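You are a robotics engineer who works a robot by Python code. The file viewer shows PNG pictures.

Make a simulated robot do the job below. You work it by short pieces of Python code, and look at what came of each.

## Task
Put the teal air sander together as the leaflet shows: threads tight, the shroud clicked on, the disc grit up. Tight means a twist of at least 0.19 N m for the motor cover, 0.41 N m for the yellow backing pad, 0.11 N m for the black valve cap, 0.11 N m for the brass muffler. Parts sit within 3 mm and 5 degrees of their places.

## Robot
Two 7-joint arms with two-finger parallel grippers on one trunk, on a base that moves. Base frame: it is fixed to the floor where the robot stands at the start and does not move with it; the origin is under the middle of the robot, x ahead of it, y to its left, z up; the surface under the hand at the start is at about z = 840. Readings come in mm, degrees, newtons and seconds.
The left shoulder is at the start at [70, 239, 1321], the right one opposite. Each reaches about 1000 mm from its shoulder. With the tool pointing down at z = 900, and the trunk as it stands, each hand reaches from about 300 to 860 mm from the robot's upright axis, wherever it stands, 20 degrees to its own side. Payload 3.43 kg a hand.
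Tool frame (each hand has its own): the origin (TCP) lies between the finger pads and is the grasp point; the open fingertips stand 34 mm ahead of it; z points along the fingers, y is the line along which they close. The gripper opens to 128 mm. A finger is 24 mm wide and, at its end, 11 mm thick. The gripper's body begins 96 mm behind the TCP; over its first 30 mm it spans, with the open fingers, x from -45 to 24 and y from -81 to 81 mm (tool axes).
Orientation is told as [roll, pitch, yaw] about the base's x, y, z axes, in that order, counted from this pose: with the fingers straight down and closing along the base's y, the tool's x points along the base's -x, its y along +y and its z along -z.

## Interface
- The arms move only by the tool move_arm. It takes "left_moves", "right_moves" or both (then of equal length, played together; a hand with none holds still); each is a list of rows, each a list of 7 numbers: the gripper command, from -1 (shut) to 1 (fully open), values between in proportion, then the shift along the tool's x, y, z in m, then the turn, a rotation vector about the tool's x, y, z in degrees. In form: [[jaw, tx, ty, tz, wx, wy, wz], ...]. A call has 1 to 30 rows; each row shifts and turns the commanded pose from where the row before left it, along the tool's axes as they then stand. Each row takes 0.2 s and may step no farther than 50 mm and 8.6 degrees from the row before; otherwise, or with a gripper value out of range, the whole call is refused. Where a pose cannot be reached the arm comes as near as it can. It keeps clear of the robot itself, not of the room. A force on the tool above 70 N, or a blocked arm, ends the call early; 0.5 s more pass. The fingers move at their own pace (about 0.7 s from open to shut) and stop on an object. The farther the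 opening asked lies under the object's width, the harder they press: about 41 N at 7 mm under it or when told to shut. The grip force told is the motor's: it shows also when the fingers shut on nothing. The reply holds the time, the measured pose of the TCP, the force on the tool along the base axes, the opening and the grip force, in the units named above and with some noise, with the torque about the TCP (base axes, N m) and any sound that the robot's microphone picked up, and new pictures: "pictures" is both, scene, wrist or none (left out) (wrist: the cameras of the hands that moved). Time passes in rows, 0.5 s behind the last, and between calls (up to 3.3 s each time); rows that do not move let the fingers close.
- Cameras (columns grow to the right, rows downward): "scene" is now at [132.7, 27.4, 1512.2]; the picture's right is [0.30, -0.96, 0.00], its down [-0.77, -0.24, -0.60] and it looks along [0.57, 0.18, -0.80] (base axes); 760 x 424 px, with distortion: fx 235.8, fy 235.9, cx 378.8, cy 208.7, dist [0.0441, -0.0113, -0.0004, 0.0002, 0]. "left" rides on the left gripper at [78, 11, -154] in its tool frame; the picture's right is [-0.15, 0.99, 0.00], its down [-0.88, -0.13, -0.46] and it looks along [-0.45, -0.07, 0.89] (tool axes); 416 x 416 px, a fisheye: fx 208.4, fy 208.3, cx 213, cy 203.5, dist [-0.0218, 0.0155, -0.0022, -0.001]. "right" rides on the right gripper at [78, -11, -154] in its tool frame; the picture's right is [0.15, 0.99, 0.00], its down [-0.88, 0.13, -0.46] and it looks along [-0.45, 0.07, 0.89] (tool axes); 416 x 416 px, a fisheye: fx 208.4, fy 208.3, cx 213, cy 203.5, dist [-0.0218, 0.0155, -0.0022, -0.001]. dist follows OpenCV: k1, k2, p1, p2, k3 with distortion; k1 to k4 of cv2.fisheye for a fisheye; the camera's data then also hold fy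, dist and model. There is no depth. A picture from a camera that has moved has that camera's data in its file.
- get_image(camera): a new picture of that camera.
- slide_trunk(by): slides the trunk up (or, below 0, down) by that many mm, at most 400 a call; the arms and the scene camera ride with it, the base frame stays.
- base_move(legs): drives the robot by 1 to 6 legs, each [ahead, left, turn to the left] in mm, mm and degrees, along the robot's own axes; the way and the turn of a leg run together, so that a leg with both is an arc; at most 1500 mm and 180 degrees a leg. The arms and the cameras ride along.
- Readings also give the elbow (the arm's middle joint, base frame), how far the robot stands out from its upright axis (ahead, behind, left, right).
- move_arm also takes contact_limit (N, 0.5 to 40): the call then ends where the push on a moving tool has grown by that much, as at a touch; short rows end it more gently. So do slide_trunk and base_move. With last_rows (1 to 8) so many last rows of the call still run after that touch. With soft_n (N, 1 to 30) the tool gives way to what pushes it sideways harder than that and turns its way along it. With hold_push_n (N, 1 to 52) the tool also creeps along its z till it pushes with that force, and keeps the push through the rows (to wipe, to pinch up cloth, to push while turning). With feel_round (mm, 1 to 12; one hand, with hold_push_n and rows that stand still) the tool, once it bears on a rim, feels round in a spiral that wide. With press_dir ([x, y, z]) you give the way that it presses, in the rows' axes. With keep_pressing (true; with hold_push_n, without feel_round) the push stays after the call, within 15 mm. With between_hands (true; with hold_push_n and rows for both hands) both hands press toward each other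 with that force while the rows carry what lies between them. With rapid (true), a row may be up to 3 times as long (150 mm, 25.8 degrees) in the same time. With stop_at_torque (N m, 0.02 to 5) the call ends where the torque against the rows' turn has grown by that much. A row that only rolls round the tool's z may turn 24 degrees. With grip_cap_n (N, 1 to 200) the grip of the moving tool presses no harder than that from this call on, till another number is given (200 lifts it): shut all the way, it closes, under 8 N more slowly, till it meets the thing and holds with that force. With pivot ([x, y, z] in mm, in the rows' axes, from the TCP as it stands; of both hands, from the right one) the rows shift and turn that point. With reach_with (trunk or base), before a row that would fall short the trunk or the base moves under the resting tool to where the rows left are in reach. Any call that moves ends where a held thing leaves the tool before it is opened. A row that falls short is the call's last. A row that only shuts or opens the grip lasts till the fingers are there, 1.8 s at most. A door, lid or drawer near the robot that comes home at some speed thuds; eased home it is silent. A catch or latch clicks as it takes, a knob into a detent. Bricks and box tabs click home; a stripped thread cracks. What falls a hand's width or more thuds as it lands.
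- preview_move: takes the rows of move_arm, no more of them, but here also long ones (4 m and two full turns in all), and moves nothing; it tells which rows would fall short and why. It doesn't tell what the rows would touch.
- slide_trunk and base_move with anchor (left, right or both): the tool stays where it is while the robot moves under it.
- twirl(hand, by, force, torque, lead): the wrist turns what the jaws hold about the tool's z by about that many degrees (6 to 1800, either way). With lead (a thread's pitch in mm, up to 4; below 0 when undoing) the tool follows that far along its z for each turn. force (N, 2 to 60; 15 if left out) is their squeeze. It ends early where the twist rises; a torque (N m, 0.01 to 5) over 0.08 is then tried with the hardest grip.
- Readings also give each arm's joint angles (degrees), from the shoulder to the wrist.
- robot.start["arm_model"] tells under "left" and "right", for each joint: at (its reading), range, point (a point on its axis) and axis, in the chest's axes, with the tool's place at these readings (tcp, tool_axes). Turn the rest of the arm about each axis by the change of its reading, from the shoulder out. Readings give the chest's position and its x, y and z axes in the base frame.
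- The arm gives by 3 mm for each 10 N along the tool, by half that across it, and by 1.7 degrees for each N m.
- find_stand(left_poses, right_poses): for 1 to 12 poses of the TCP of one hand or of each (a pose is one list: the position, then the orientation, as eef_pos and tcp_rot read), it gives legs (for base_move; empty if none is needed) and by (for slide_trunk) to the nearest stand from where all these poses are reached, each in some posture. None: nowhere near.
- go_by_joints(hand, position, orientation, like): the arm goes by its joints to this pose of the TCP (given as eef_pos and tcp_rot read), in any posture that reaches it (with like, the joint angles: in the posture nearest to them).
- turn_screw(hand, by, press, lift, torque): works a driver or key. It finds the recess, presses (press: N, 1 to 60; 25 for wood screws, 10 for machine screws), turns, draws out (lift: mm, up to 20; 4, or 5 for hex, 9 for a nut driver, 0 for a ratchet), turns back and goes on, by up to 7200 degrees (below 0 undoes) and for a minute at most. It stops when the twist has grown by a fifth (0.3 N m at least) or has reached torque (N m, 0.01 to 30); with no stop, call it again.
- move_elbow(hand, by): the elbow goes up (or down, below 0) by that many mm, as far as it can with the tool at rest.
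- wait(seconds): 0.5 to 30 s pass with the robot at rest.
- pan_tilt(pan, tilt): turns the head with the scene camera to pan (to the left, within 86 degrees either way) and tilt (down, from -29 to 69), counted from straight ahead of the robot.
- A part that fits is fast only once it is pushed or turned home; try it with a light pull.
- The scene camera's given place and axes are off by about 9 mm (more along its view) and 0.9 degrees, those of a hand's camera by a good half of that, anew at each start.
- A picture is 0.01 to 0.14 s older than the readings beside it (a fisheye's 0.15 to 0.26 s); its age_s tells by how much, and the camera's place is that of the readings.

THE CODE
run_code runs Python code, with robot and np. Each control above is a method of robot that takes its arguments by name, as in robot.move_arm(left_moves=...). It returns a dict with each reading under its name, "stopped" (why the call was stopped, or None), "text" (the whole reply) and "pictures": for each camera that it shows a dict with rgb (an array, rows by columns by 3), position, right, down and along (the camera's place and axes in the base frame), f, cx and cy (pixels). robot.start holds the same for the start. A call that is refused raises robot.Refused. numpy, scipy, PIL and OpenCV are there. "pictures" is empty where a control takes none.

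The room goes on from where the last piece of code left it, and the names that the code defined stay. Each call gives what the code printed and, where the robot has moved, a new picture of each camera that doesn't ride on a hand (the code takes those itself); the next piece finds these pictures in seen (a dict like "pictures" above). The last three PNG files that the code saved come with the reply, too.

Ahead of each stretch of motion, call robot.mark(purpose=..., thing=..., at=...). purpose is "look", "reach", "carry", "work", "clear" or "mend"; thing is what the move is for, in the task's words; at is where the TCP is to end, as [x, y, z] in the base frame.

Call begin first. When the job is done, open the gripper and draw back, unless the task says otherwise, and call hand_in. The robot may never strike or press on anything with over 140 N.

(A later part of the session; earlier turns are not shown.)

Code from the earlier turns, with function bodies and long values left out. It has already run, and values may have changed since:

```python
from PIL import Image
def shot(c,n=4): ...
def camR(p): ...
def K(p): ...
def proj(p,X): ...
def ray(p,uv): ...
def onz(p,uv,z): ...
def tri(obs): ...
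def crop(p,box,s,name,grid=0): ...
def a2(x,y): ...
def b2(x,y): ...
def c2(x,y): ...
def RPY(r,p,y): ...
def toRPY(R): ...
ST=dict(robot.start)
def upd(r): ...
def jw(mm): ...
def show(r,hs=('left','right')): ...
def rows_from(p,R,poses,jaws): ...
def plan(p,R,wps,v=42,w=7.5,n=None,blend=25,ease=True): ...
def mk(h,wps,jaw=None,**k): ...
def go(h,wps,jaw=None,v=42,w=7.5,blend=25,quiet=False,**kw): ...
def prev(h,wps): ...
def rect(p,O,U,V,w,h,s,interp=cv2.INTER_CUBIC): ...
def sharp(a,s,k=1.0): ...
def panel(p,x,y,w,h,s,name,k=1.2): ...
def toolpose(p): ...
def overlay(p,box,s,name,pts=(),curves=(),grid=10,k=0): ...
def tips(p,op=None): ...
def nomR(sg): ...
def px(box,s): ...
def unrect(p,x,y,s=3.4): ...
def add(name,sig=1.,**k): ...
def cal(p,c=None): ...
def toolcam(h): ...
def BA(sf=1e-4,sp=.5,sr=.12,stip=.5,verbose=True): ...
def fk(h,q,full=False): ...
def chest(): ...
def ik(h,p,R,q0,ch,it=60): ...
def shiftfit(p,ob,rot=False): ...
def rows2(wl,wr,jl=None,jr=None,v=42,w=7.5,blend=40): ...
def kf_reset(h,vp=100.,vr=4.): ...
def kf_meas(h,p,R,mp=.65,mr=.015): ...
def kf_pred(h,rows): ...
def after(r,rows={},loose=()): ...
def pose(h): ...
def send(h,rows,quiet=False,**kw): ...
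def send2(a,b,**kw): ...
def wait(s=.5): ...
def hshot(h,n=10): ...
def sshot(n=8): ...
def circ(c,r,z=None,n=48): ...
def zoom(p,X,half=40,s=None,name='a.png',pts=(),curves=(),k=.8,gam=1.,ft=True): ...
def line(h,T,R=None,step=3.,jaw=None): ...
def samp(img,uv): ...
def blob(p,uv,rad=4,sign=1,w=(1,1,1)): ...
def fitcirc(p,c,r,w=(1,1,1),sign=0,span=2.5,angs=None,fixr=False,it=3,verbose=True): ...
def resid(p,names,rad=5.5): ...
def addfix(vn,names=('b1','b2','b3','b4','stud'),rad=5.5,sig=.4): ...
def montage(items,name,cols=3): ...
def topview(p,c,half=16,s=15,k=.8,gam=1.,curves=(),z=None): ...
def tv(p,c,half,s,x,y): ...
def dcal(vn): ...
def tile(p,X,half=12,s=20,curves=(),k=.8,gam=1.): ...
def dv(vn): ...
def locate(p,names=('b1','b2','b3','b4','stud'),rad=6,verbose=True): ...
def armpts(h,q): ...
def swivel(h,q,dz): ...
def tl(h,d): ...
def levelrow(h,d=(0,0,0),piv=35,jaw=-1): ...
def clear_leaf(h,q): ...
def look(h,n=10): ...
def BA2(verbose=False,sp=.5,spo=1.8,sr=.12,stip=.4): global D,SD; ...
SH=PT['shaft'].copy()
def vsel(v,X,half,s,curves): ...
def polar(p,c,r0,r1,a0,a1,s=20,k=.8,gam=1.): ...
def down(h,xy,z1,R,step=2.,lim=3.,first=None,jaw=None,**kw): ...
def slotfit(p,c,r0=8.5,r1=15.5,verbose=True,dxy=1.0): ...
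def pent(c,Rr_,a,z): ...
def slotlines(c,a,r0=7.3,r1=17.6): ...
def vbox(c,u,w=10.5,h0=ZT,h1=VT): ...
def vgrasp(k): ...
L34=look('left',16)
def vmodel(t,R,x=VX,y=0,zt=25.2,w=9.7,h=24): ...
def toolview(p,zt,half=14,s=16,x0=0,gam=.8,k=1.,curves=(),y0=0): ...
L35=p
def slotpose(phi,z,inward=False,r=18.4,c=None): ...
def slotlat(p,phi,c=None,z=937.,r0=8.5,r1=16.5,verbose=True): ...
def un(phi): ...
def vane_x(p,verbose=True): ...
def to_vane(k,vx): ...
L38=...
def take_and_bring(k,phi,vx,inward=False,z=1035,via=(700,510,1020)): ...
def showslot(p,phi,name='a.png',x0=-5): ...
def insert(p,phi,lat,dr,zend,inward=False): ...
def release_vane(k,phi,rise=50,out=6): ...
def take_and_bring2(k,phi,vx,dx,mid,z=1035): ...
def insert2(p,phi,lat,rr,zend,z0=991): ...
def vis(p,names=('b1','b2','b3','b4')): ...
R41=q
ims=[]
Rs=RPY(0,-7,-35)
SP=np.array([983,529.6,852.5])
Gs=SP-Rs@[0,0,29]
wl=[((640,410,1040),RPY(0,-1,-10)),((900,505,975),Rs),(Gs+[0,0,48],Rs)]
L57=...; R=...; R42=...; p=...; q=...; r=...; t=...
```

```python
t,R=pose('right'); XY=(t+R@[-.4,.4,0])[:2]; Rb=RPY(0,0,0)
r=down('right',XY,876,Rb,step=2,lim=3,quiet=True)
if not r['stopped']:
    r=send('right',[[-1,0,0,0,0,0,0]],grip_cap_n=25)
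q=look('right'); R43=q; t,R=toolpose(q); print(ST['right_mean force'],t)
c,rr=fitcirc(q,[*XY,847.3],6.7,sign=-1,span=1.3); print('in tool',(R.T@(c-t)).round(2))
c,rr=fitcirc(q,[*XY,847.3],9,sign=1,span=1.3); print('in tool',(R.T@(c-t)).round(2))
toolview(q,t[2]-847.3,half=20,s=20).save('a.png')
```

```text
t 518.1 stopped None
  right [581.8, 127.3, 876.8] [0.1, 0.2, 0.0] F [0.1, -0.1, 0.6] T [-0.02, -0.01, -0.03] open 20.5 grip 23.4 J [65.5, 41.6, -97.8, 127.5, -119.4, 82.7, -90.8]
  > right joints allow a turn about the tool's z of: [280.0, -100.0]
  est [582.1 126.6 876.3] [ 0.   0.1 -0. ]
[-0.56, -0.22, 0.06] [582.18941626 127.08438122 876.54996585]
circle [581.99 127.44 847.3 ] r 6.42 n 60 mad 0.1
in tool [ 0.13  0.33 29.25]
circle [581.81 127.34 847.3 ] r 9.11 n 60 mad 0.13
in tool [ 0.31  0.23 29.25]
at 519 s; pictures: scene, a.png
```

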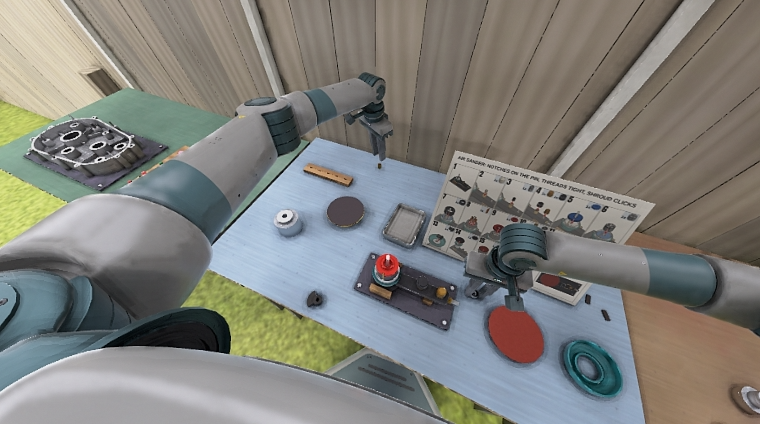

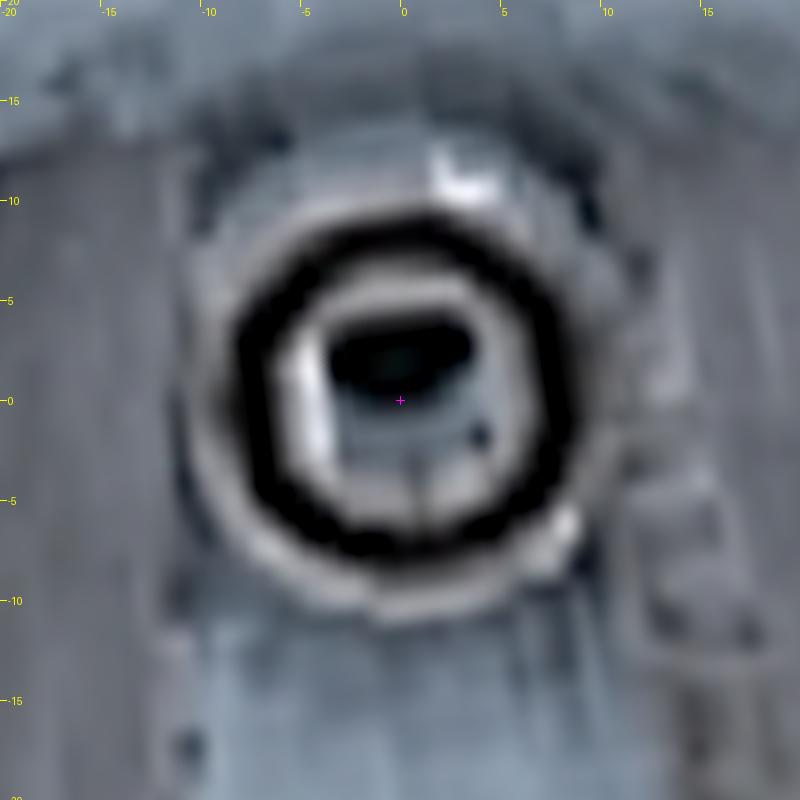

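```python
t,R=pose('right'); Rb=RPY(0,0,0); BC=np.array([.2,.3,0]); Tb=np.array([SH[0],SH[1],0])-Rb@BC
wps=[(t+[0,0,50],R),((568,210,1020),Rb),((550,335,1050),Rb),(Tb+[0,0,1050],Rb),(Tb+[0,0,1043],Rb)]
r=prev('right',wps)
if 'every row' in r['text']:
    robot.mark(purpose='carry',thing='bearing onto the shaft, into the red plate',at=list(Tb+[0,0,985]))
    r=go('right',wps,blend=18,v=38); kf_reset('right')
    q=look('right'); R44=q; t,R=toolpose(q); print(t,toRPY(R))
    s=locate(q,vis(q)); 
    c,rr=fitcirc(q,[SH[0],SH[1],943.5],29,w=(-1,1,1),sign=1,angs=range(105,256,5),fixr=True)
    montage([toolview(q,29.25,half=22,s=18,x0=5,curves=[circ(SH[:2],3.75,994),circ(SH[:2],4,981)]),toolview(q,t[2]-943.5,half=44,s=9,curves=[circ(SH[:2],29,943.5)])],'a.png')
```

```text
every row is in reach
t 522.2 stopped None
  right [543.7, 370.8, 1043.2] [-0.2, -0.3, -0.1] F [0.2, -0.5, 0.2] T [0.03, -0.01, 0.0] open 20.5 grip 23.5 J [80.0, 4.4, -87.6, 121.6, -98.1, 96.9, -63.3]
  > right joints allow a turn about the tool's z of: [240.0, -110.0]
  est [ 543.9  370.4 1043.2] [-0.1 -0.2 -0.1]
[ 544.45166142  370.6237378  1042.48336765] [-0.20985474 -0.22455751 -0.07308177]
shift [1.52 0.24 0.22] ['b2', 'b4'] [ 0.7  0.3 -2.1 -1.7]
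circle [546.39 368.82 943.5 ] r 29 n 29 mad 0.21
at 523 s; pictures: scene, a.png
```

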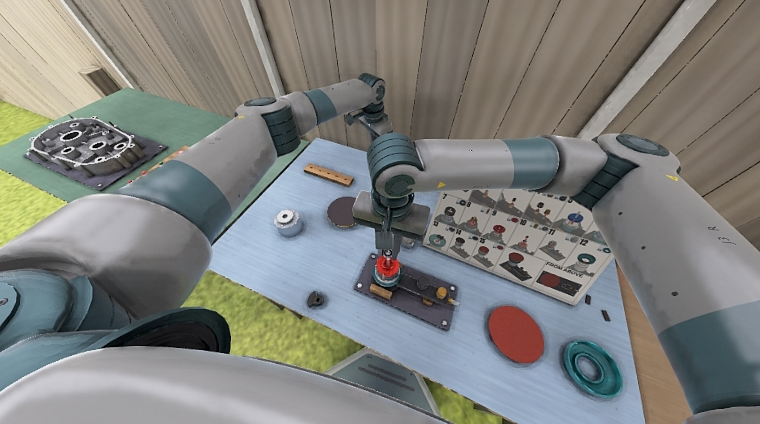

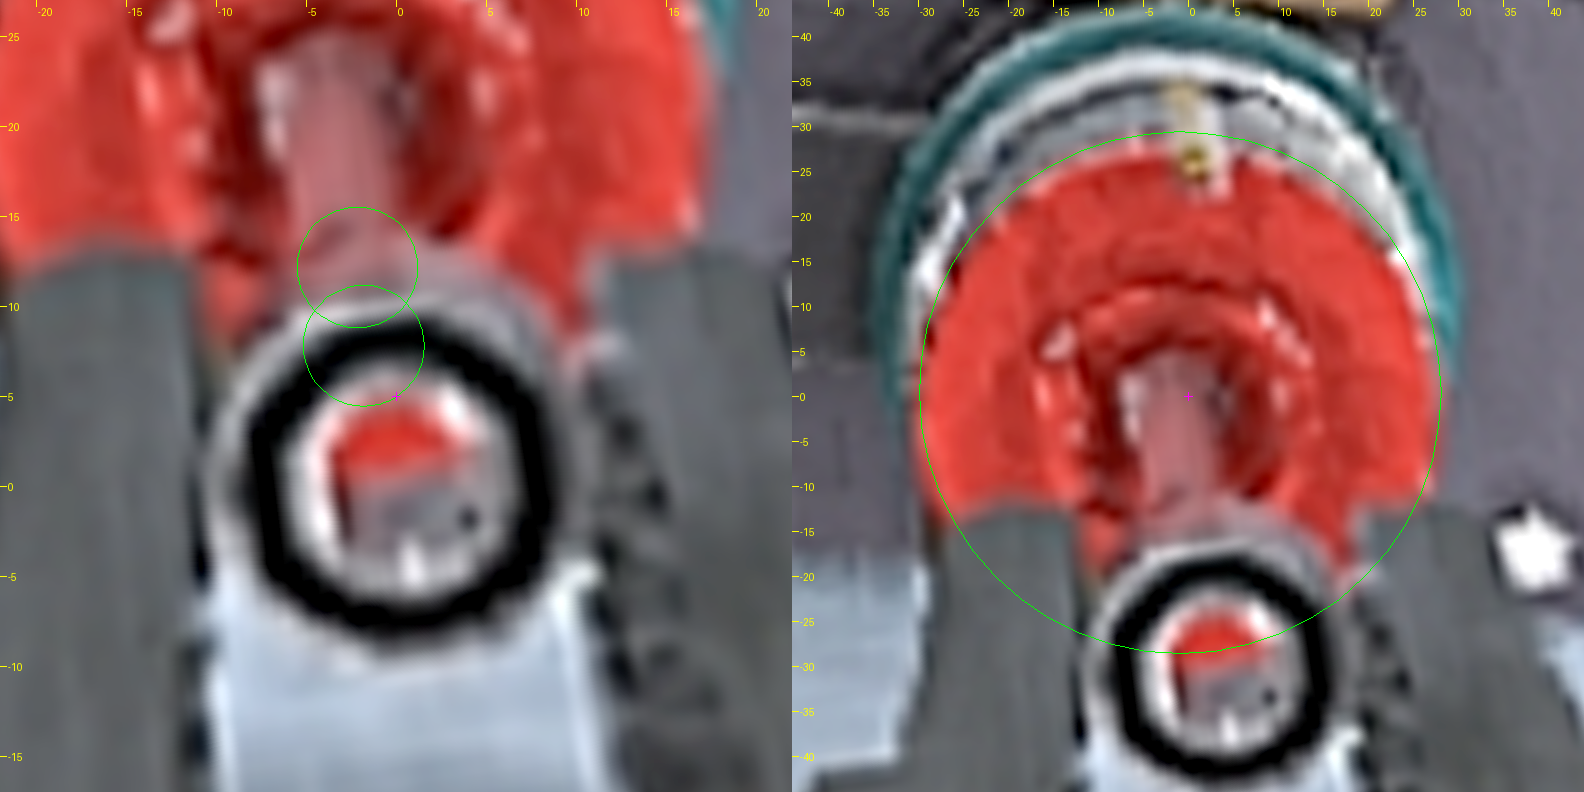

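```python
XY=(np.array([545.6,369.4,0])-Rb@BC)[:2]
r=down('right',XY,1008,Rb,step=2.5,lim=3.5,first=1036)
q=look('right'); R45=q; t,R=toolpose(q); print(ST['right_mean force'],t,'bearing bottom',t[2]-36.25)
toolview(q,29.25,half=22,s=18,x0=0,curves=[circ(SH[:2],3.75,994)]).save('a.png')
```

```text
t 524.6 stopped stopped in row 7 (right hand): the force on the tool changed by as much as was asked; the commanded pose now lies on the row's line, as far along as the tool got
  right [545.5, 367.8, 1030.5] [-0.2, -0.2, -0.1] F [-1.5, -0.5, -0.5] T [0.01, 0.01, 0.0] open 20.5 grip 23.9 J [78.9, 4.9, -88.7, 121.5, -99.6, 96.3, -63.9]
  > right joints allow a turn about the tool's z of: [240.0, -110.0]
  > stopped in row 7 (right hand): the force on the tool changed by as much as was asked; the commanded pose now lies on the row's line, as far along as the tool got
  est [ 545.5  367.8 1030.5] [-0.2 -0.2 -0.1]
[0.03, -0.07, 0.24] [ 545.30232787  368.1196671  1030.23723068] bearing bottom 993.9872306761224
at 525 s; pictures: scene, a.png
```

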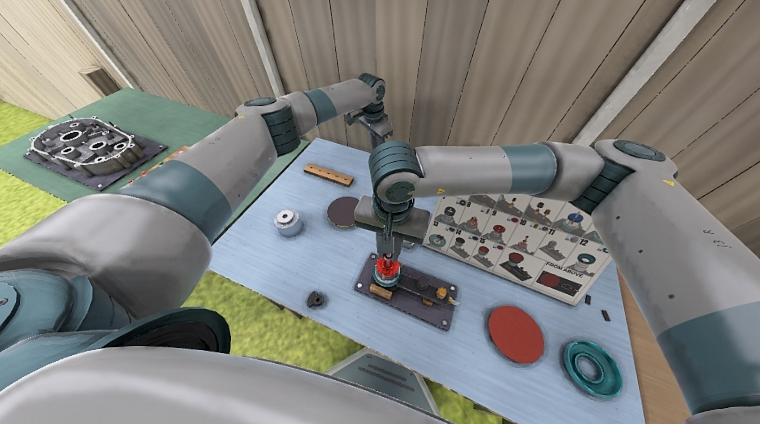

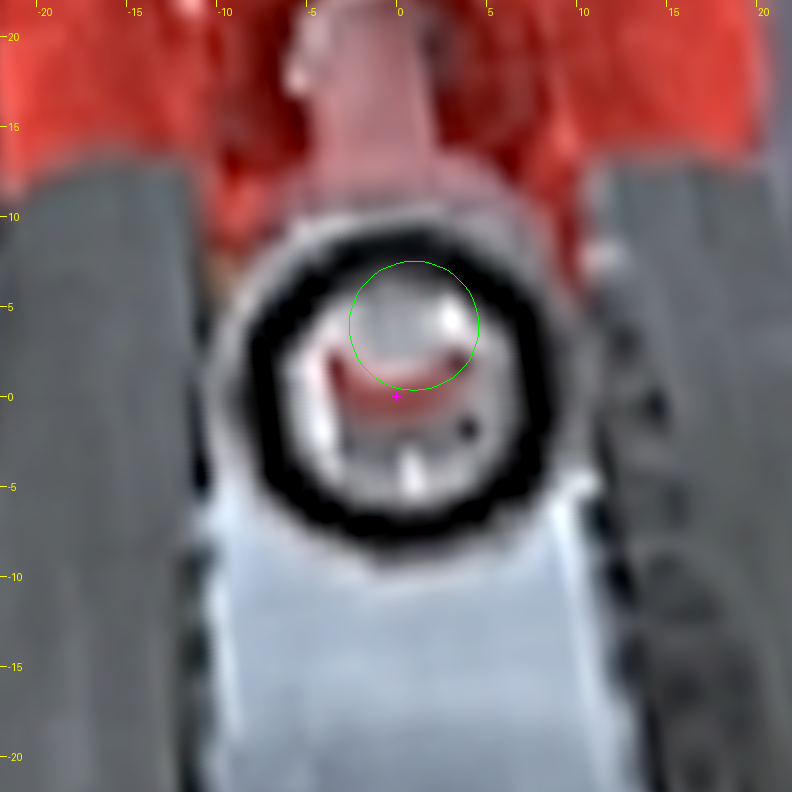

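```python
rows=[[-1,.0012,.0006,0,0,0,0],[-1,0,0,0,0,0,0]]+[[-1,0,0,.002,0,0,0]]*10+[[-1,0,0,.003,0,0,0]]*6
r=send('right',rows,contact_limit=4)
q=look('right'); R46=q; t,R=toolpose(q); print(ST['right_mean force'],t,'bearing bottom',t[2]-36.25)
toolview(q,29.25,half=22,s=18,x0=0,curves=[circ(SH[:2],3.75,994)]).save('a.png')
```

```text
t 526.6 stopped stopped in row 5 (right hand): the force on the tool changed by as much as was asked; the commanded pose now lies on the row's line, as far along as the tool got
  right [544.4, 369.5, 1029.6] [-0.3, -0.4, -0.1] F [1.2, -0.5, 0.1] T [-0.05, -0.06, 0.01] open 20.5 grip 23.7 J [78.9, 4.6, -88.8, 121.5, -99.7, 96.4, -63.6]
  > right joints allow a turn about the tool's z of: [240.0, -110.0]
  > stopped in row 5 (right hand): the force on the tool changed by as much as was asked; the commanded pose now lies on the row's line, as far along as the tool got
  est [ 544.4  369.5 1029.6] [-0.3 -0.4 -0.1]
[1.53, -1.22, 0.05] [ 544.08093231  369.33381681 1029.49398231] bearing bottom 993.2439823095549
at 527 s; pictures: scene, a.png
```

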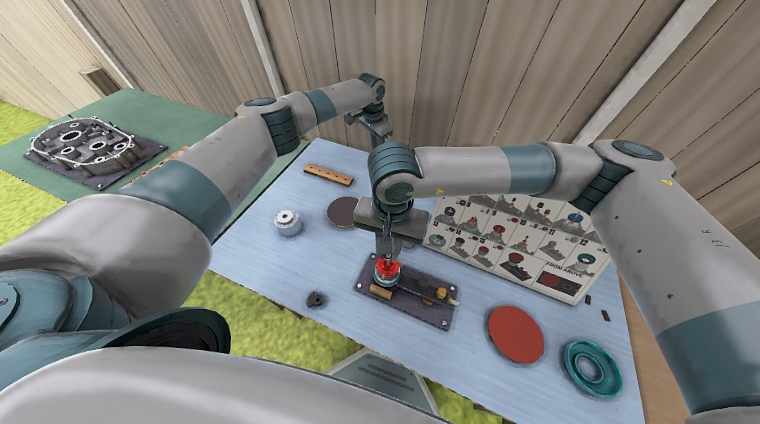

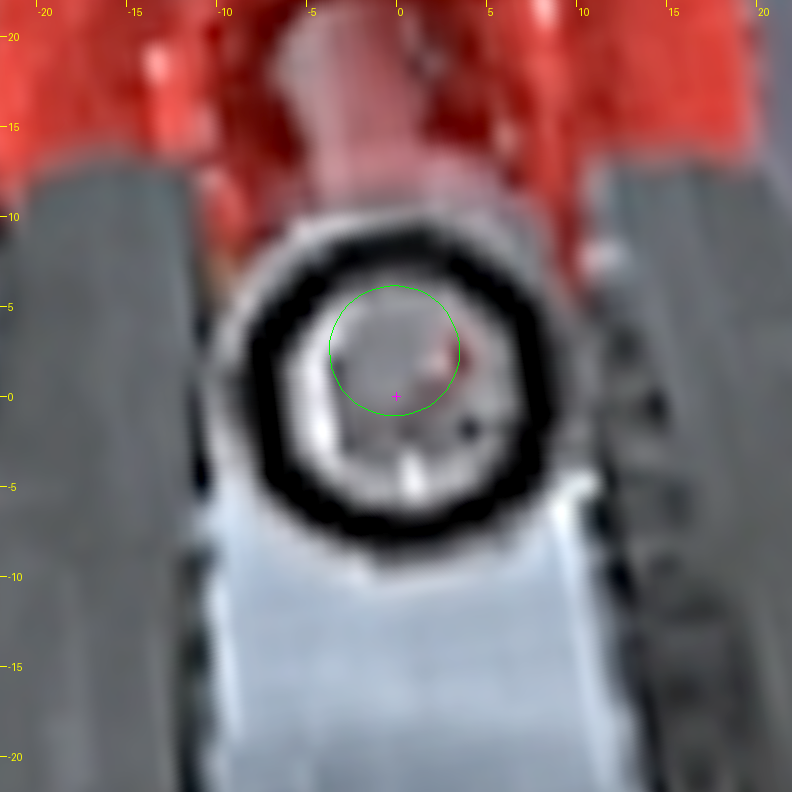

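```python
d=tl('right',[.5,-.4,0])
rows=[[-1,*d,0,0,0]]+[[-1,0,0,.002,0,0,0]]*10+[[-1,0,0,.003,0,0,0]]*6
r=send('right',rows,contact_limit=6)
q=look('right'); R47=q; t,R=toolpose(q); print(ST['right_mean force'],t,'bearing bottom',t[2]-36.25)
toolview(q,29.25,half=22,s=18,x0=0,curves=[circ(SH[:2],3.75,994)]).save('a.png')
```

```text
t 531.0 stopped None
  right [544.4, 369.5, 993.3] [-0.1, 0.1, 0.0] F [-0.7, -4.0, 0.0] T [-0.12, 0.02, -0.03] open 20.5 grip 24.0 J [75.8, 5.2, -92.1, 120.1, -104.2, 94.3, -65.2]
  > right joints allow a turn about the tool's z of: [240.0, -110.0]
  est [544.7 369.  992.1] [-0.2 -0.2 -0.1]
[-0.15, -3.28, 0.98] [544.79889639 368.86309462 992.1706424 ] bearing bottom 955.9206423983445
at 532 s; pictures: scene, a.png
```

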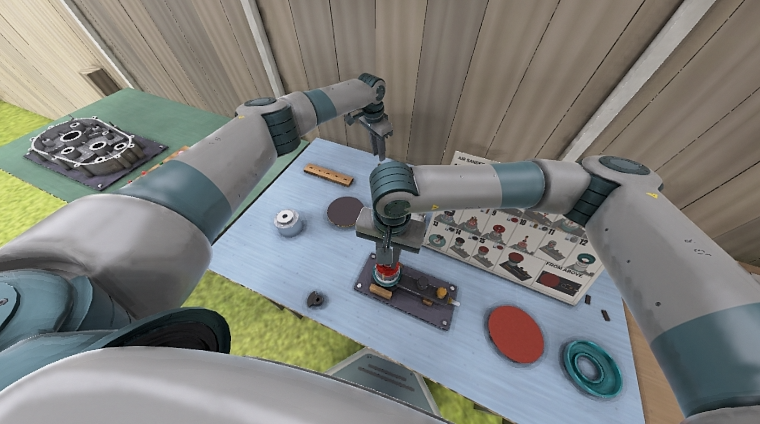

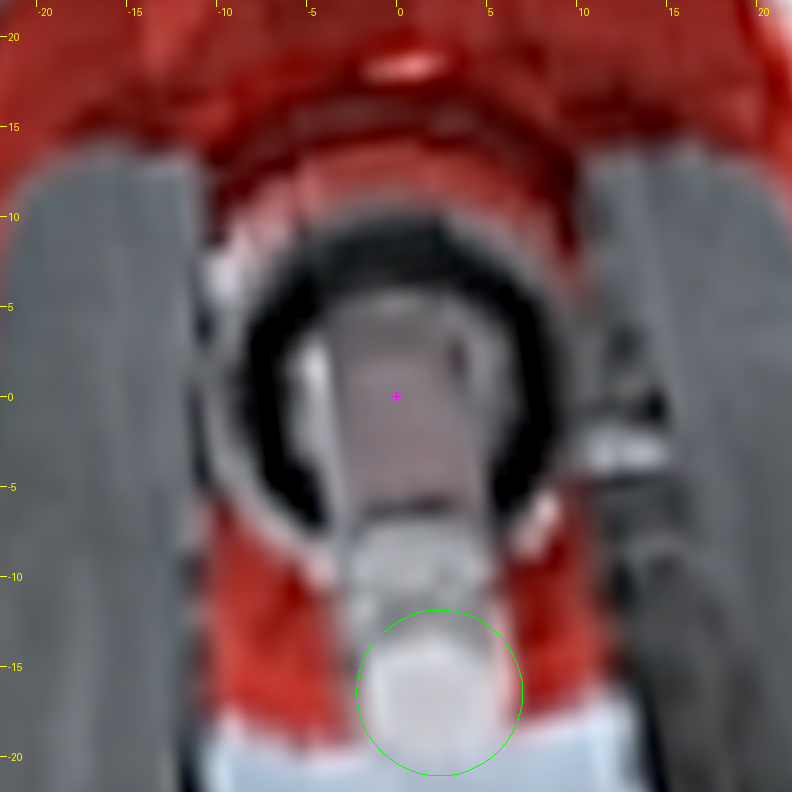

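```python
d=tl('right',[0,-.7,0])
rows=[[-1,d[0],d[1],.001,0,0,0]]+[[-1,0,0,.0015,0,0,0]]*10
r=send('right',rows,contact_limit=6)
q=look('right'); R48=q; t,R=toolpose(q); print(ST['right_mean force'],t,'bearing bottom',t[2]-36.25, r.get('sound'))
toolview(q,29.25,half=22,s=18,x0=0).save('a.png')
s=sshot(); crop(s,(365,240,410,295),14,'c.png')
```

```text
t 533.5 stopped stopped in row 7 (right hand): the force on the tool changed by as much as was asked; the commanded pose now lies on the row's line, as far along as the tool got
  right [544.6, 367.8, 986.7] [0.1, 0.1, -0.1] F [-0.3, -0.3, -0.9] T [0.02, 0.04, 0.01] open 20.5 grip 23.1 J [75.3, 5.6, -92.6, 120.2, -104.9, 93.8, -65.4]
  > right joints allow a turn about the tool's z of: [240.0, -110.0]
  > stopped in row 7 (right hand): the force on the tool changed by as much as was asked; the commanded pose now lies on the row's line, as far along as the tool got
  est [544.6 367.8 986.7] [ 0.1  0.1 -0.1]
[0.01, 0.74, 0.23] [544.88756198 367.7270041  986.40101811] bearing bottom 950.1510181071606 None
at 534 s; pictures: scene, a.png, c.png
```

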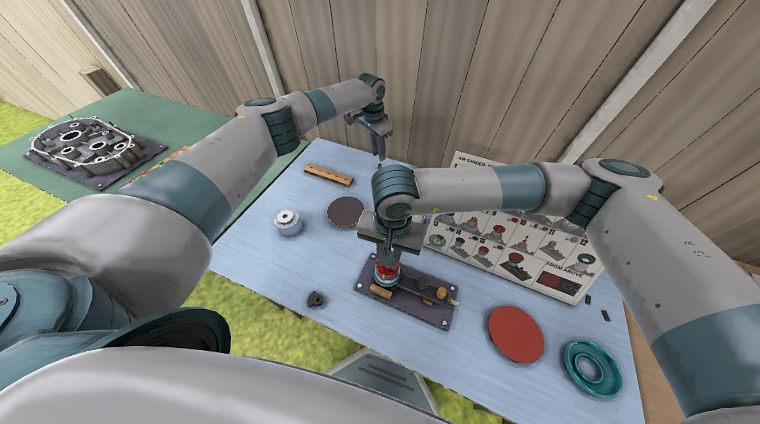

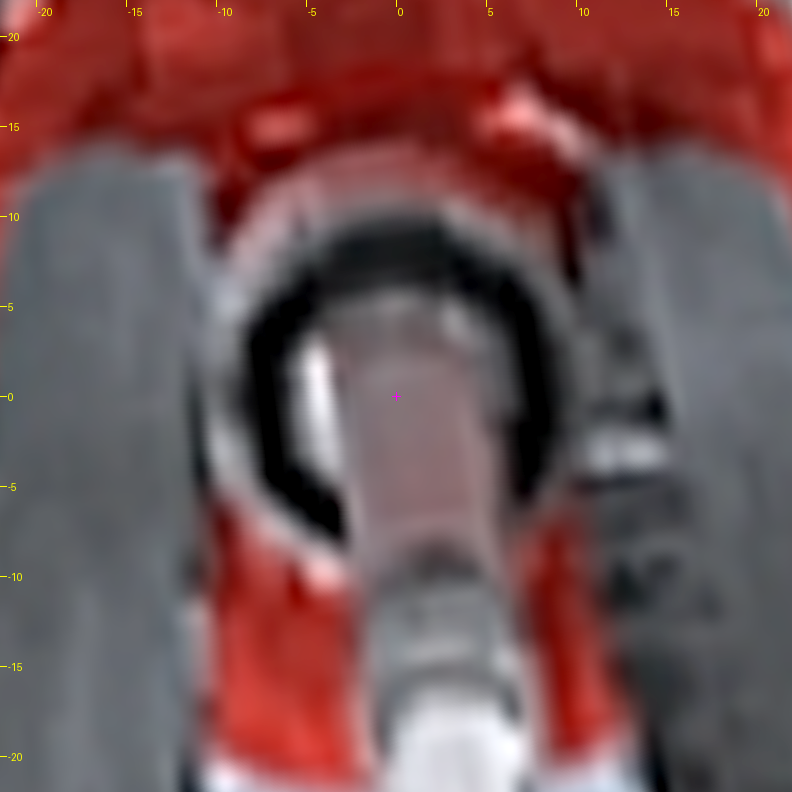

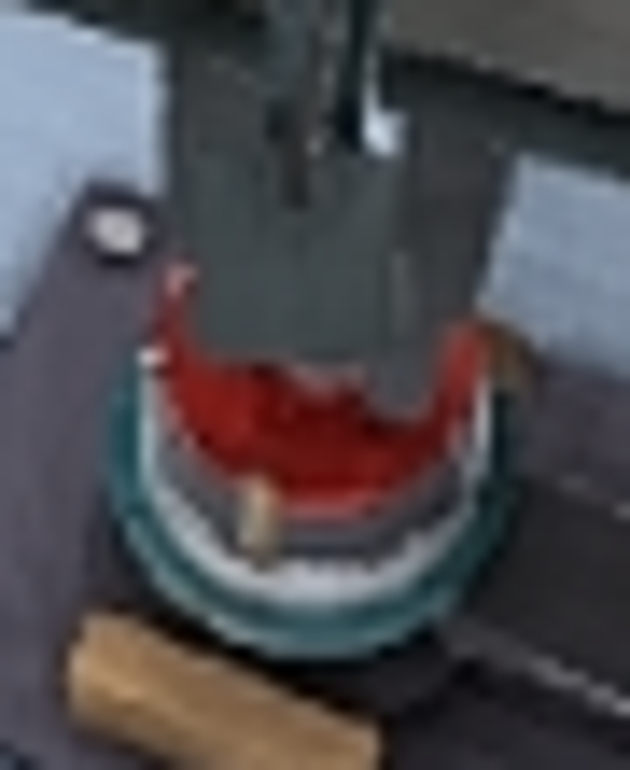

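```python
t,R=pose('right')
robot.mark(purpose='clear',thing='bearing',at=list(t+[0,0,18]))
r=send('right',[[jw(30),0,0,0,0,0,0]],quiet=True); print(r.get('sound'))
r=go('right',[(t+[0,0,16],R)],v=12)
q=look('right'); R49=q; t,R=toolpose(q)
topview(q,np.array([SH[0],SH[1],950.5]),32,14,gam=.8,curves=[circ(SH[:2],11,950.5),circ(SH[:2],29,943.5)]).save('a.png')
s=sshot(); crop(s,(365,240,410,295),14,'c.png')
```

```text
None
t 535.8 stopped None
  right [546.1, 368.4, 1001.5] [0.1, 0.1, -0.1] F [-0.1, 0.6, 0.8] T [0.01, -0.02, 0.0] open 29.9 grip 0.1 J [76.6, 5.5, -91.3, 120.8, -103.0, 94.6, -64.8]
  > right joints allow a turn about the tool's z of: [240.0, -110.0]
  est [ 545.2  367.9 1002.2] [ 0.2  0.1 -0.1]
at 536 s; pictures: scene, a.png, c.png
```

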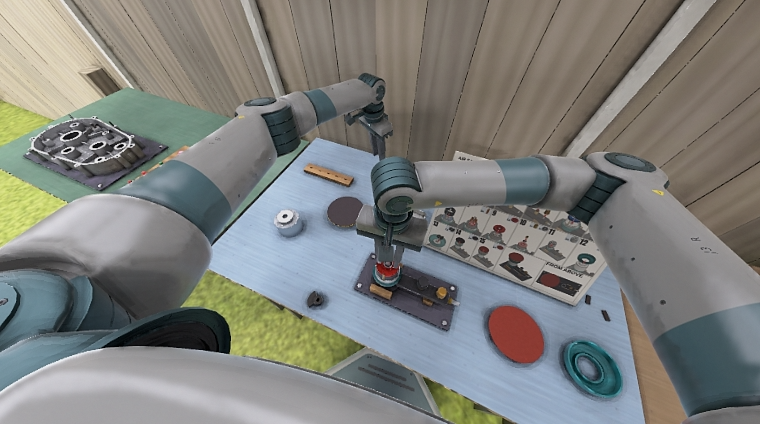

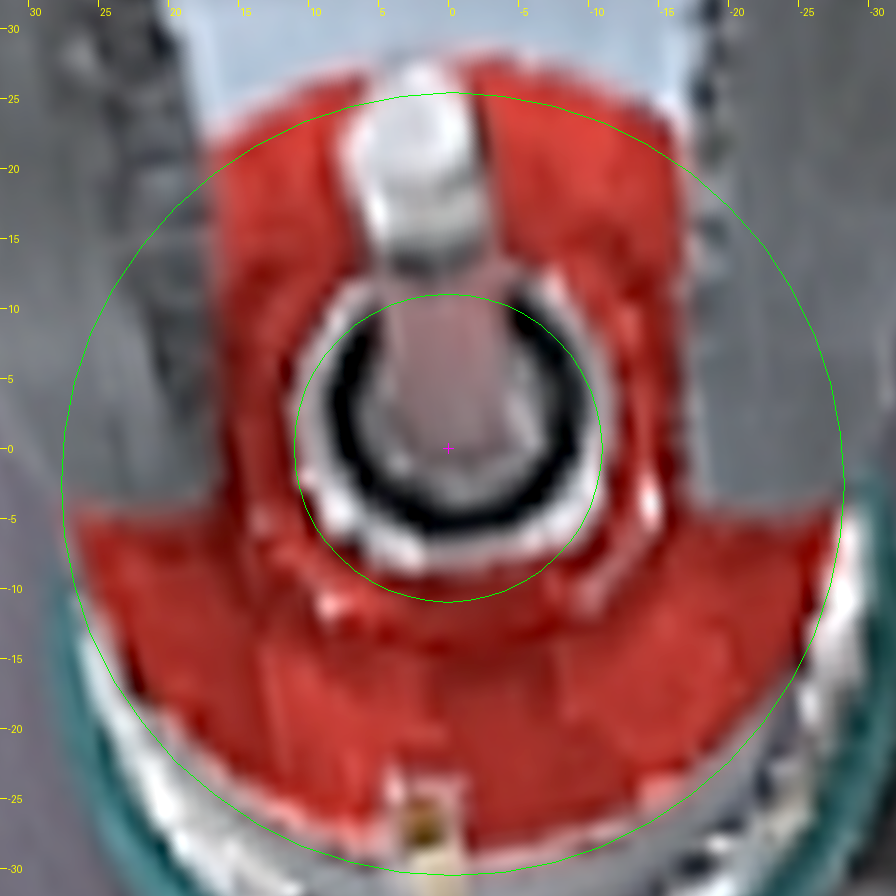

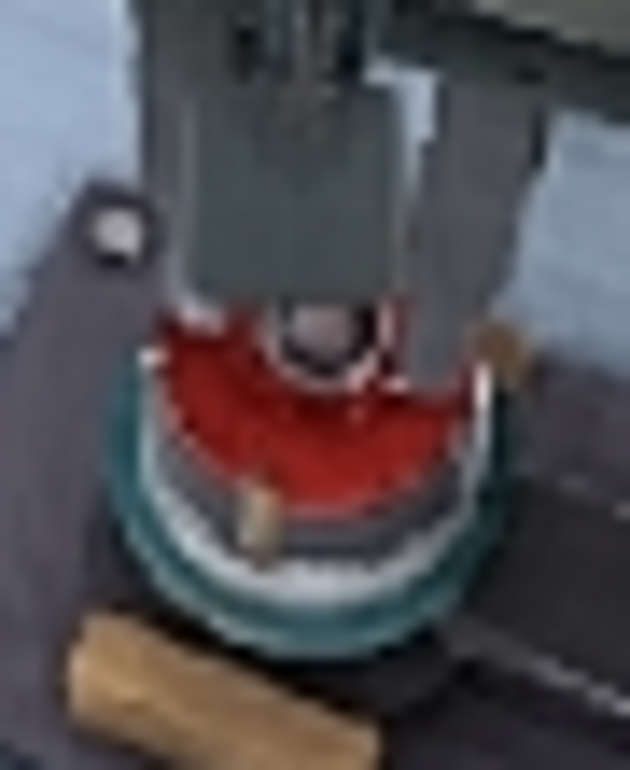

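```python
q=R49
cp,_=fitcirc(q,[SH[0]+1,SH[1],943.5],29,w=(-1,1,1),sign=1,angs=list(range(115,168,3))+list(range(184,250,3))+list(range(-34,-8,3))+list(range(16,34,3)))
for z in(950.5,953,955.5):
    c1,r1=fitcirc(q,[SH[0]+2,SH[1],z],6.42,sign=-1,span=1.3,angs=range(60,300,5),verbose=False)
    c2,r2=fitcirc(q,[SH[0]+2,SH[1],z],9.1,sign=1,span=1.3,angs=range(45,315,5),verbose=False)
    print(z,c1.round(2),round(r1,2),c2.round(2),round(r2,2))
print('held:'); t,R=toolpose(R48); z=t[2]-29.25
c1,r1=fitcirc(R48,[SH[0],SH[1]-1,z],6.42,sign=-1,span=1.3,angs=range(60,300,5)); c2,r2=fitcirc(R48,[SH[0],SH[1]-1,z],9.1,sign=1,span=1.3,angs=range(45,315,5))
p=hshot('left'); print(proj(cal(p),[*SH[:2],950]))
montage([toolview(R48,toolpose(R48)[0][2]-949.2,half=24,s=18),toolview(R49,toolpose(R49)[0][2]-949.2,half=24,s=18)],'a.png')
```

```text
circle [546.76 369.07 943.5 ] r 29.19 n 54 mad 0.2
950.5 [546.75 369.   950.5 ] 6.46 [547.22 368.76 950.5 ] 9.41
953 [545.76 368.87 953.  ] 6.38 [546.24 368.64 953.  ] 9.29
955.5 [544.77 368.75 955.5 ] 6.29 [545.25 368.52 955.5 ] 9.16
held:
circle [544.78 368.55 957.15] r 5.92 n 48 mad 0.18
circle [544.36 368.03 957.15] r 9.06 n 53 mad 0.23
[[-73.05052748  98.39435649]]
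at 536 s; pictures: a.png
```

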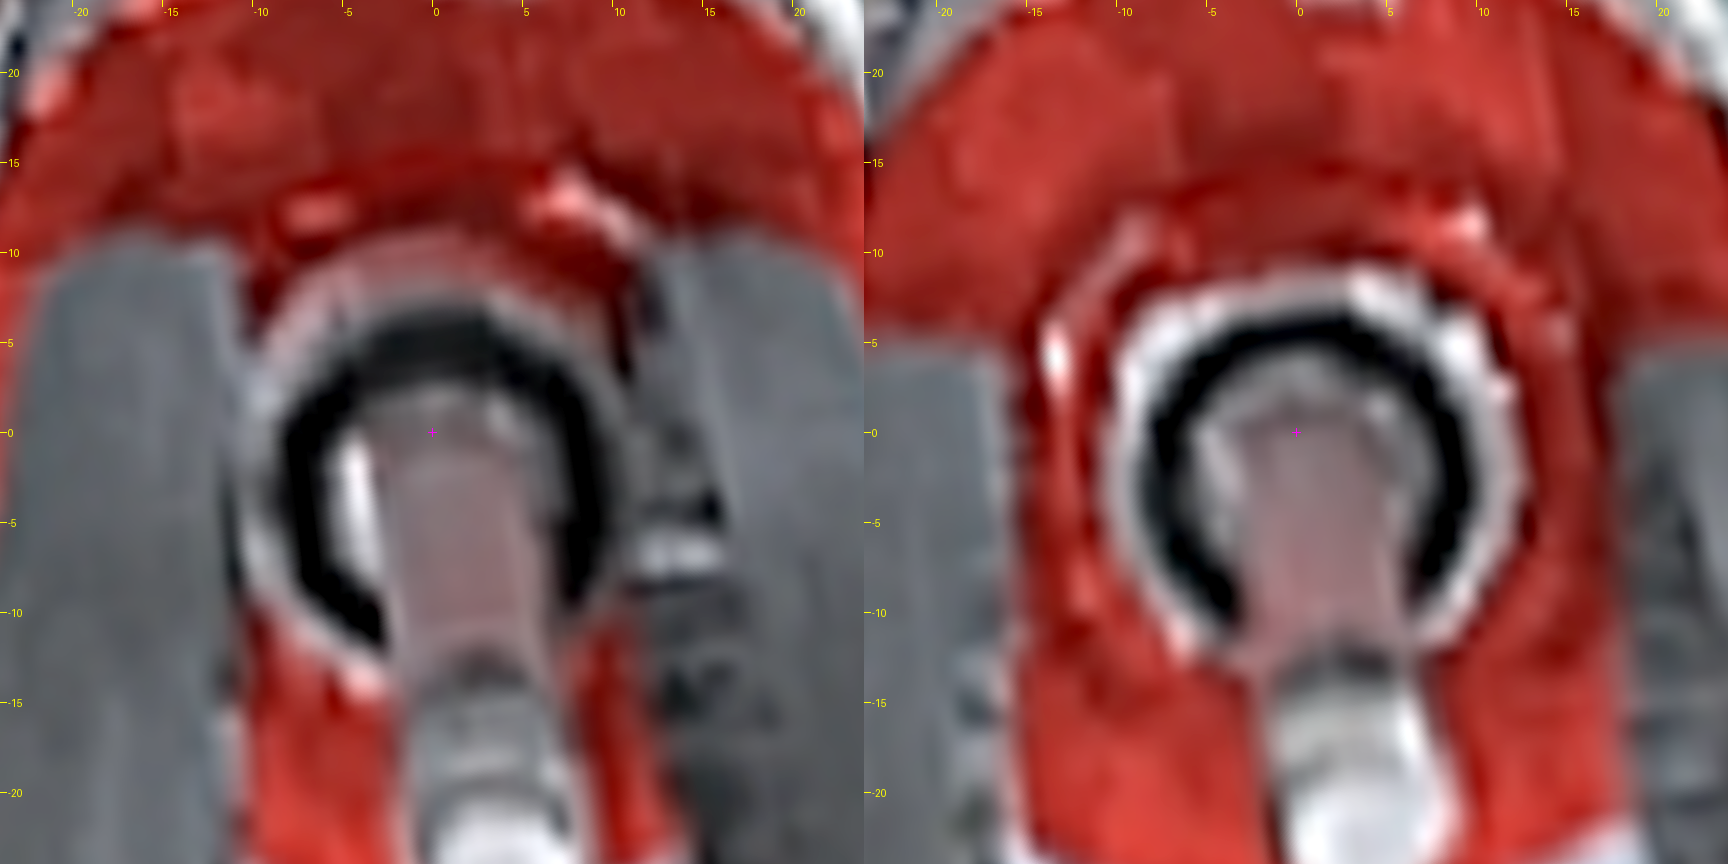

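```python
p=hshot('left'); L58=p
a=onz(cal(L58),proj(cal(L58),[983-1.7,529.6-.8,857]),857)
X=tri([(cal(L34),proj(cal(L34),[982,529.6,857])[0]),(cal(L57),proj(cal(L57),[981.3,528.8,857])[0])]) if True else None
print(X)
topview(p,np.array([982,529.3,857.]),16,24,gam=.8).save('a.png')
ims=[topview(R41,np.array([486,-124,860.]),75,5,gam=.7),topview(R42,np.array([486,-124,860.]),75,5,gam=.7)]
montage(ims,'b.png')
print([ (k,toolpose(globals()[k])[0].round().tolist()) for k in ['R%d'%i for i in range(0,41)] if isinstance(globals()[k],dict) and 'position' in globals()[k] and globals()[k].get('hand')=='right'])
```

```text
(array([982.16255026, 528.45868006, 855.77180591]), [array([-0.29,  0.07]), array([0.28, 0.21])])
[('R0', [441.0, 38.0, 1249.0]), ('R2', [694.0, 208.0, 1038.0]), ('R3', [530.0, 200.0, 990.0]), ('R4', [528.0, 201.0, 990.0]), ('R5', [868.0, 36.0, 1200.0]), ('R6', [926.0, 23.0, 990.0]), ('R7', [914.0, 22.0, 905.0]), ('R8', [915.0, 24.0, 880.0]), ('R9', [915.0, 24.0, 880.0]), ('R10', [534.0, 273.0, 1000.0]), ('R11', [535.0, 276.0, 970.0]), ('R12', [538.0, 276.0, 959.0]), ('R13', [535.0, 276.0, 960.0]), ('R14', [535.0, 275.0, 959.0]), ('R15', [535.0, 274.0, 955.0]), ('R16', [535.0, 275.0, 954.0]), ('R17', [536.0, 275.0, 953.0]), ('R18', [901.0, -183.0, 990.0]), ('R19', [896.0, -178.0, 916.0]), ('R20', [896.0, -177.0, 890.0]), ('R21', [896.0, -174.0, 890.0]), ('R22', [531.0, 221.0, 985.0]), ('R23', [531.0, 222.0, 958.0]), ('R24', [531.0, 221.0, 954.0]), ('R25', [531.0, 224.0, 953.0]), ('R26', [504.0, 138.0, 891.0]), ('R27', [505.0, 137.0, 876.0]), ('R28', [529.0, 225.0, 972.0]), ('R29', [532.0, 226.0, 943.0]), ('R30', [532.0, 226.0, 941.0]), ('R31', [531.0, 225.0, 939.0]), ('R32', [530.0, 224.0, 938.0]), ('R33', [531.0, 225.0, 947.0]), ('R34', [835.0, -209.0, 924.0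]), ('R35', [834.0, -206.0, 885.0]), ('R36', [545.0, 370.0, 1063.0]), ('R37', [544.0, 369.0, 1025.0]), ('R38', [544.0, 367.0, 986.0]), ('R39', [545.0, 368.0, 958.0]), ('R40', [545.0, 368.0, 1047.0])]
at 536 s; pictures: a.png, b.png
```

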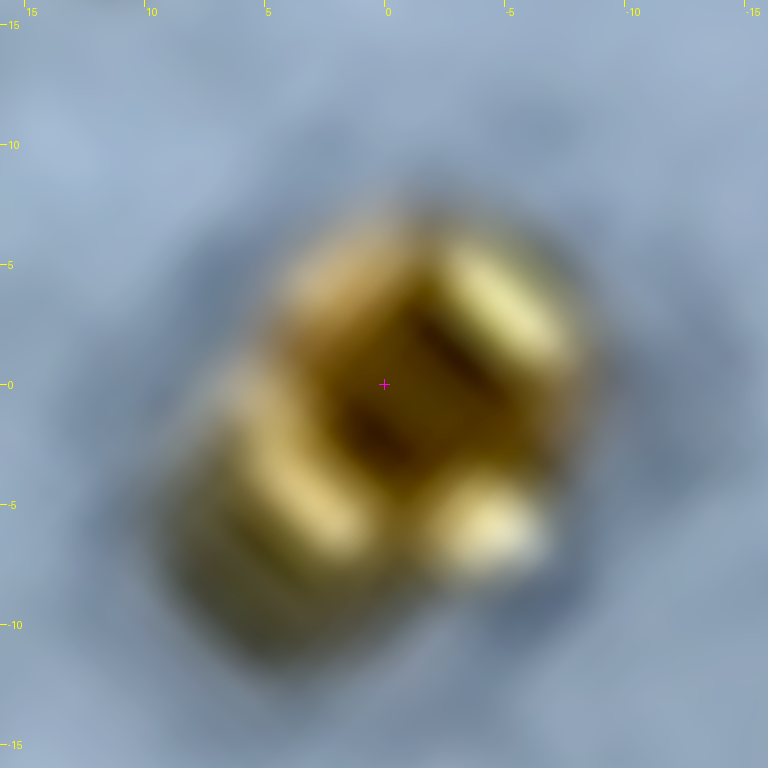

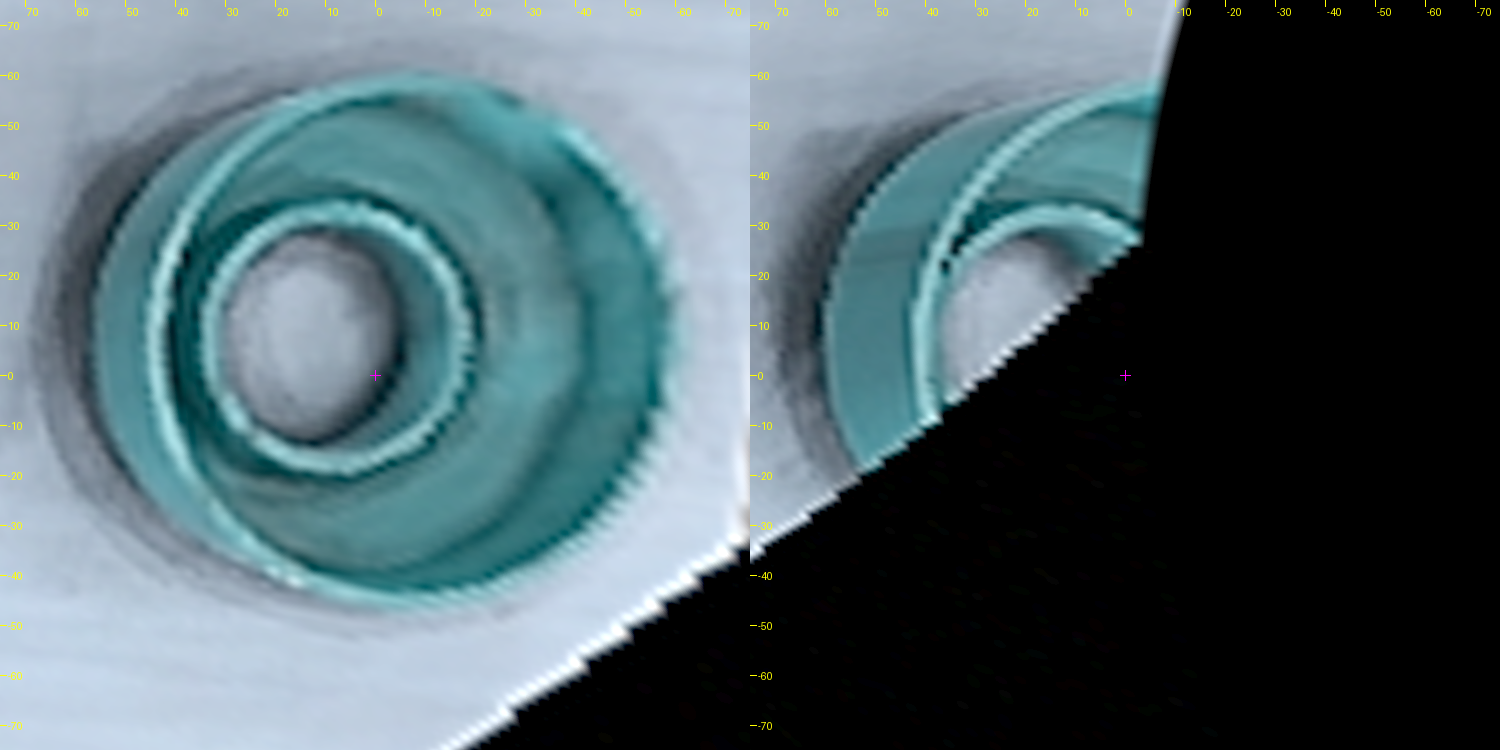

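```python
SP=np.array([981.7,528.4,851.]); Gs=SP-Rs@[0,0,29.5]
t,R=pose('right')
wr=[(t+[0,0,42],R),((535,250,1044),R),((494,-123,975),RPY(0,0,0))]
r=prev('right',wr)
if 'every row' in r['text']:
    robot.mark(purpose='reach',thing='brass spacer (left hand); the right hand leaves the bearing for the shroud',at=list(Gs))
    a,b=rows2([(Gs+[0,0,14],Rs),(Gs,Rs)],wr,jl=jw(28),jr=jw(30),blend=14)
    for k in range(5,len(b)): b[k][0]=jw(124)
    r=send2(a,b); kf_reset('left')
    p=look('left'); L59=p; t,R=toolpose(p); print(t,toRPY(R),Gs)
    topview(p,np.array([981.7,528.4,856.]),18,22,gam=.8,curves=[circ((t+R@[0,0,24.5])[:2],6.5,856)]).save('a.png')
    q=hshot('right'); R50=q; Image.fromarray(q['rgb']).resize((832,832),Image.BICUBIC).save('b.png')
```

```text
right hand would fall short: row 8, 9, 10, 11, 12, 13, 14 (row 8: joint 4 at its end (1 is at the shoulder); short by 38.0 mm and 0.0 degrees; another posture of the arm reaches the last pose; with reach_with the robot looks for a place from which the rows are in reach)
at 536 s; pictures: scene
```

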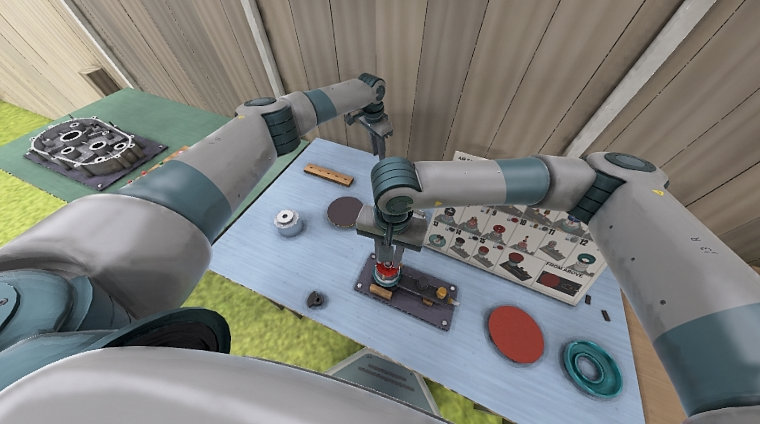

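```python
t,R=pose('right')
wr=[(t+[0,0,42],R),((560,270,1044),R),((582,125,980),RPY(0,0,0))]
r=prev('right',wr)
if 'every row' in r['text']:
    robot.mark(purpose='reach',thing='brass spacer (left hand); the right hand draws back from the bearing',at=list(Gs))
    a,b=rows2([(Gs+[0,0,14],Rs),(Gs,Rs)],wr,jl=jw(28),jr=jw(30),blend=14,v=36)
    r=send2(a,b); kf_reset('left')
    p=look('left'); L59=p; t,R=toolpose(p); print(t,toRPY(R),Gs)
    topview(p,np.array([981.7,528.4,856.]),18,22,gam=.8,curves=[circ((t+R@[0,0,24.5])[:2],6.5,856)]).save('a.png')
    q=hshot('right'); R50=q; crop(q,(365,160,416,230),12,'b.png')
```

```text
every row is in reach
t 539.8 stopped None
  left [977.6, 530.3, 881.2] [-0.1, -7.2, -35.1] F [0.2, 0.2, -0.3] T [0.04, 0.0, -0.03] open 27.7 grip 0.0 J [71.5, 18.3, -80.9, 40.1, 77.9, -71.4, -13.8]
  right [581.5, 123.8, 979.0] [0.0, 0.0, -0.1] F [0.1, 0.0, 0.1] T [0.02, 0.0, 0.04] open 29.9 grip 0.1 J [73.7, 43.2, -90.5, 135.1, -106.9, 90.2, -88.0]
  > left joints allow a turn about the tool's z of: [150.0, -190.0]
  > right joints allow a turn about the tool's z of: [270.0, -90.0]
[977.57312068 529.59819152 880.78769843] [ -0.13197025  -7.16155954 -35.13317426] [978.75502911 530.46209082 880.28011147]
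at 540 s; pictures: scene, a.png, b.png
```

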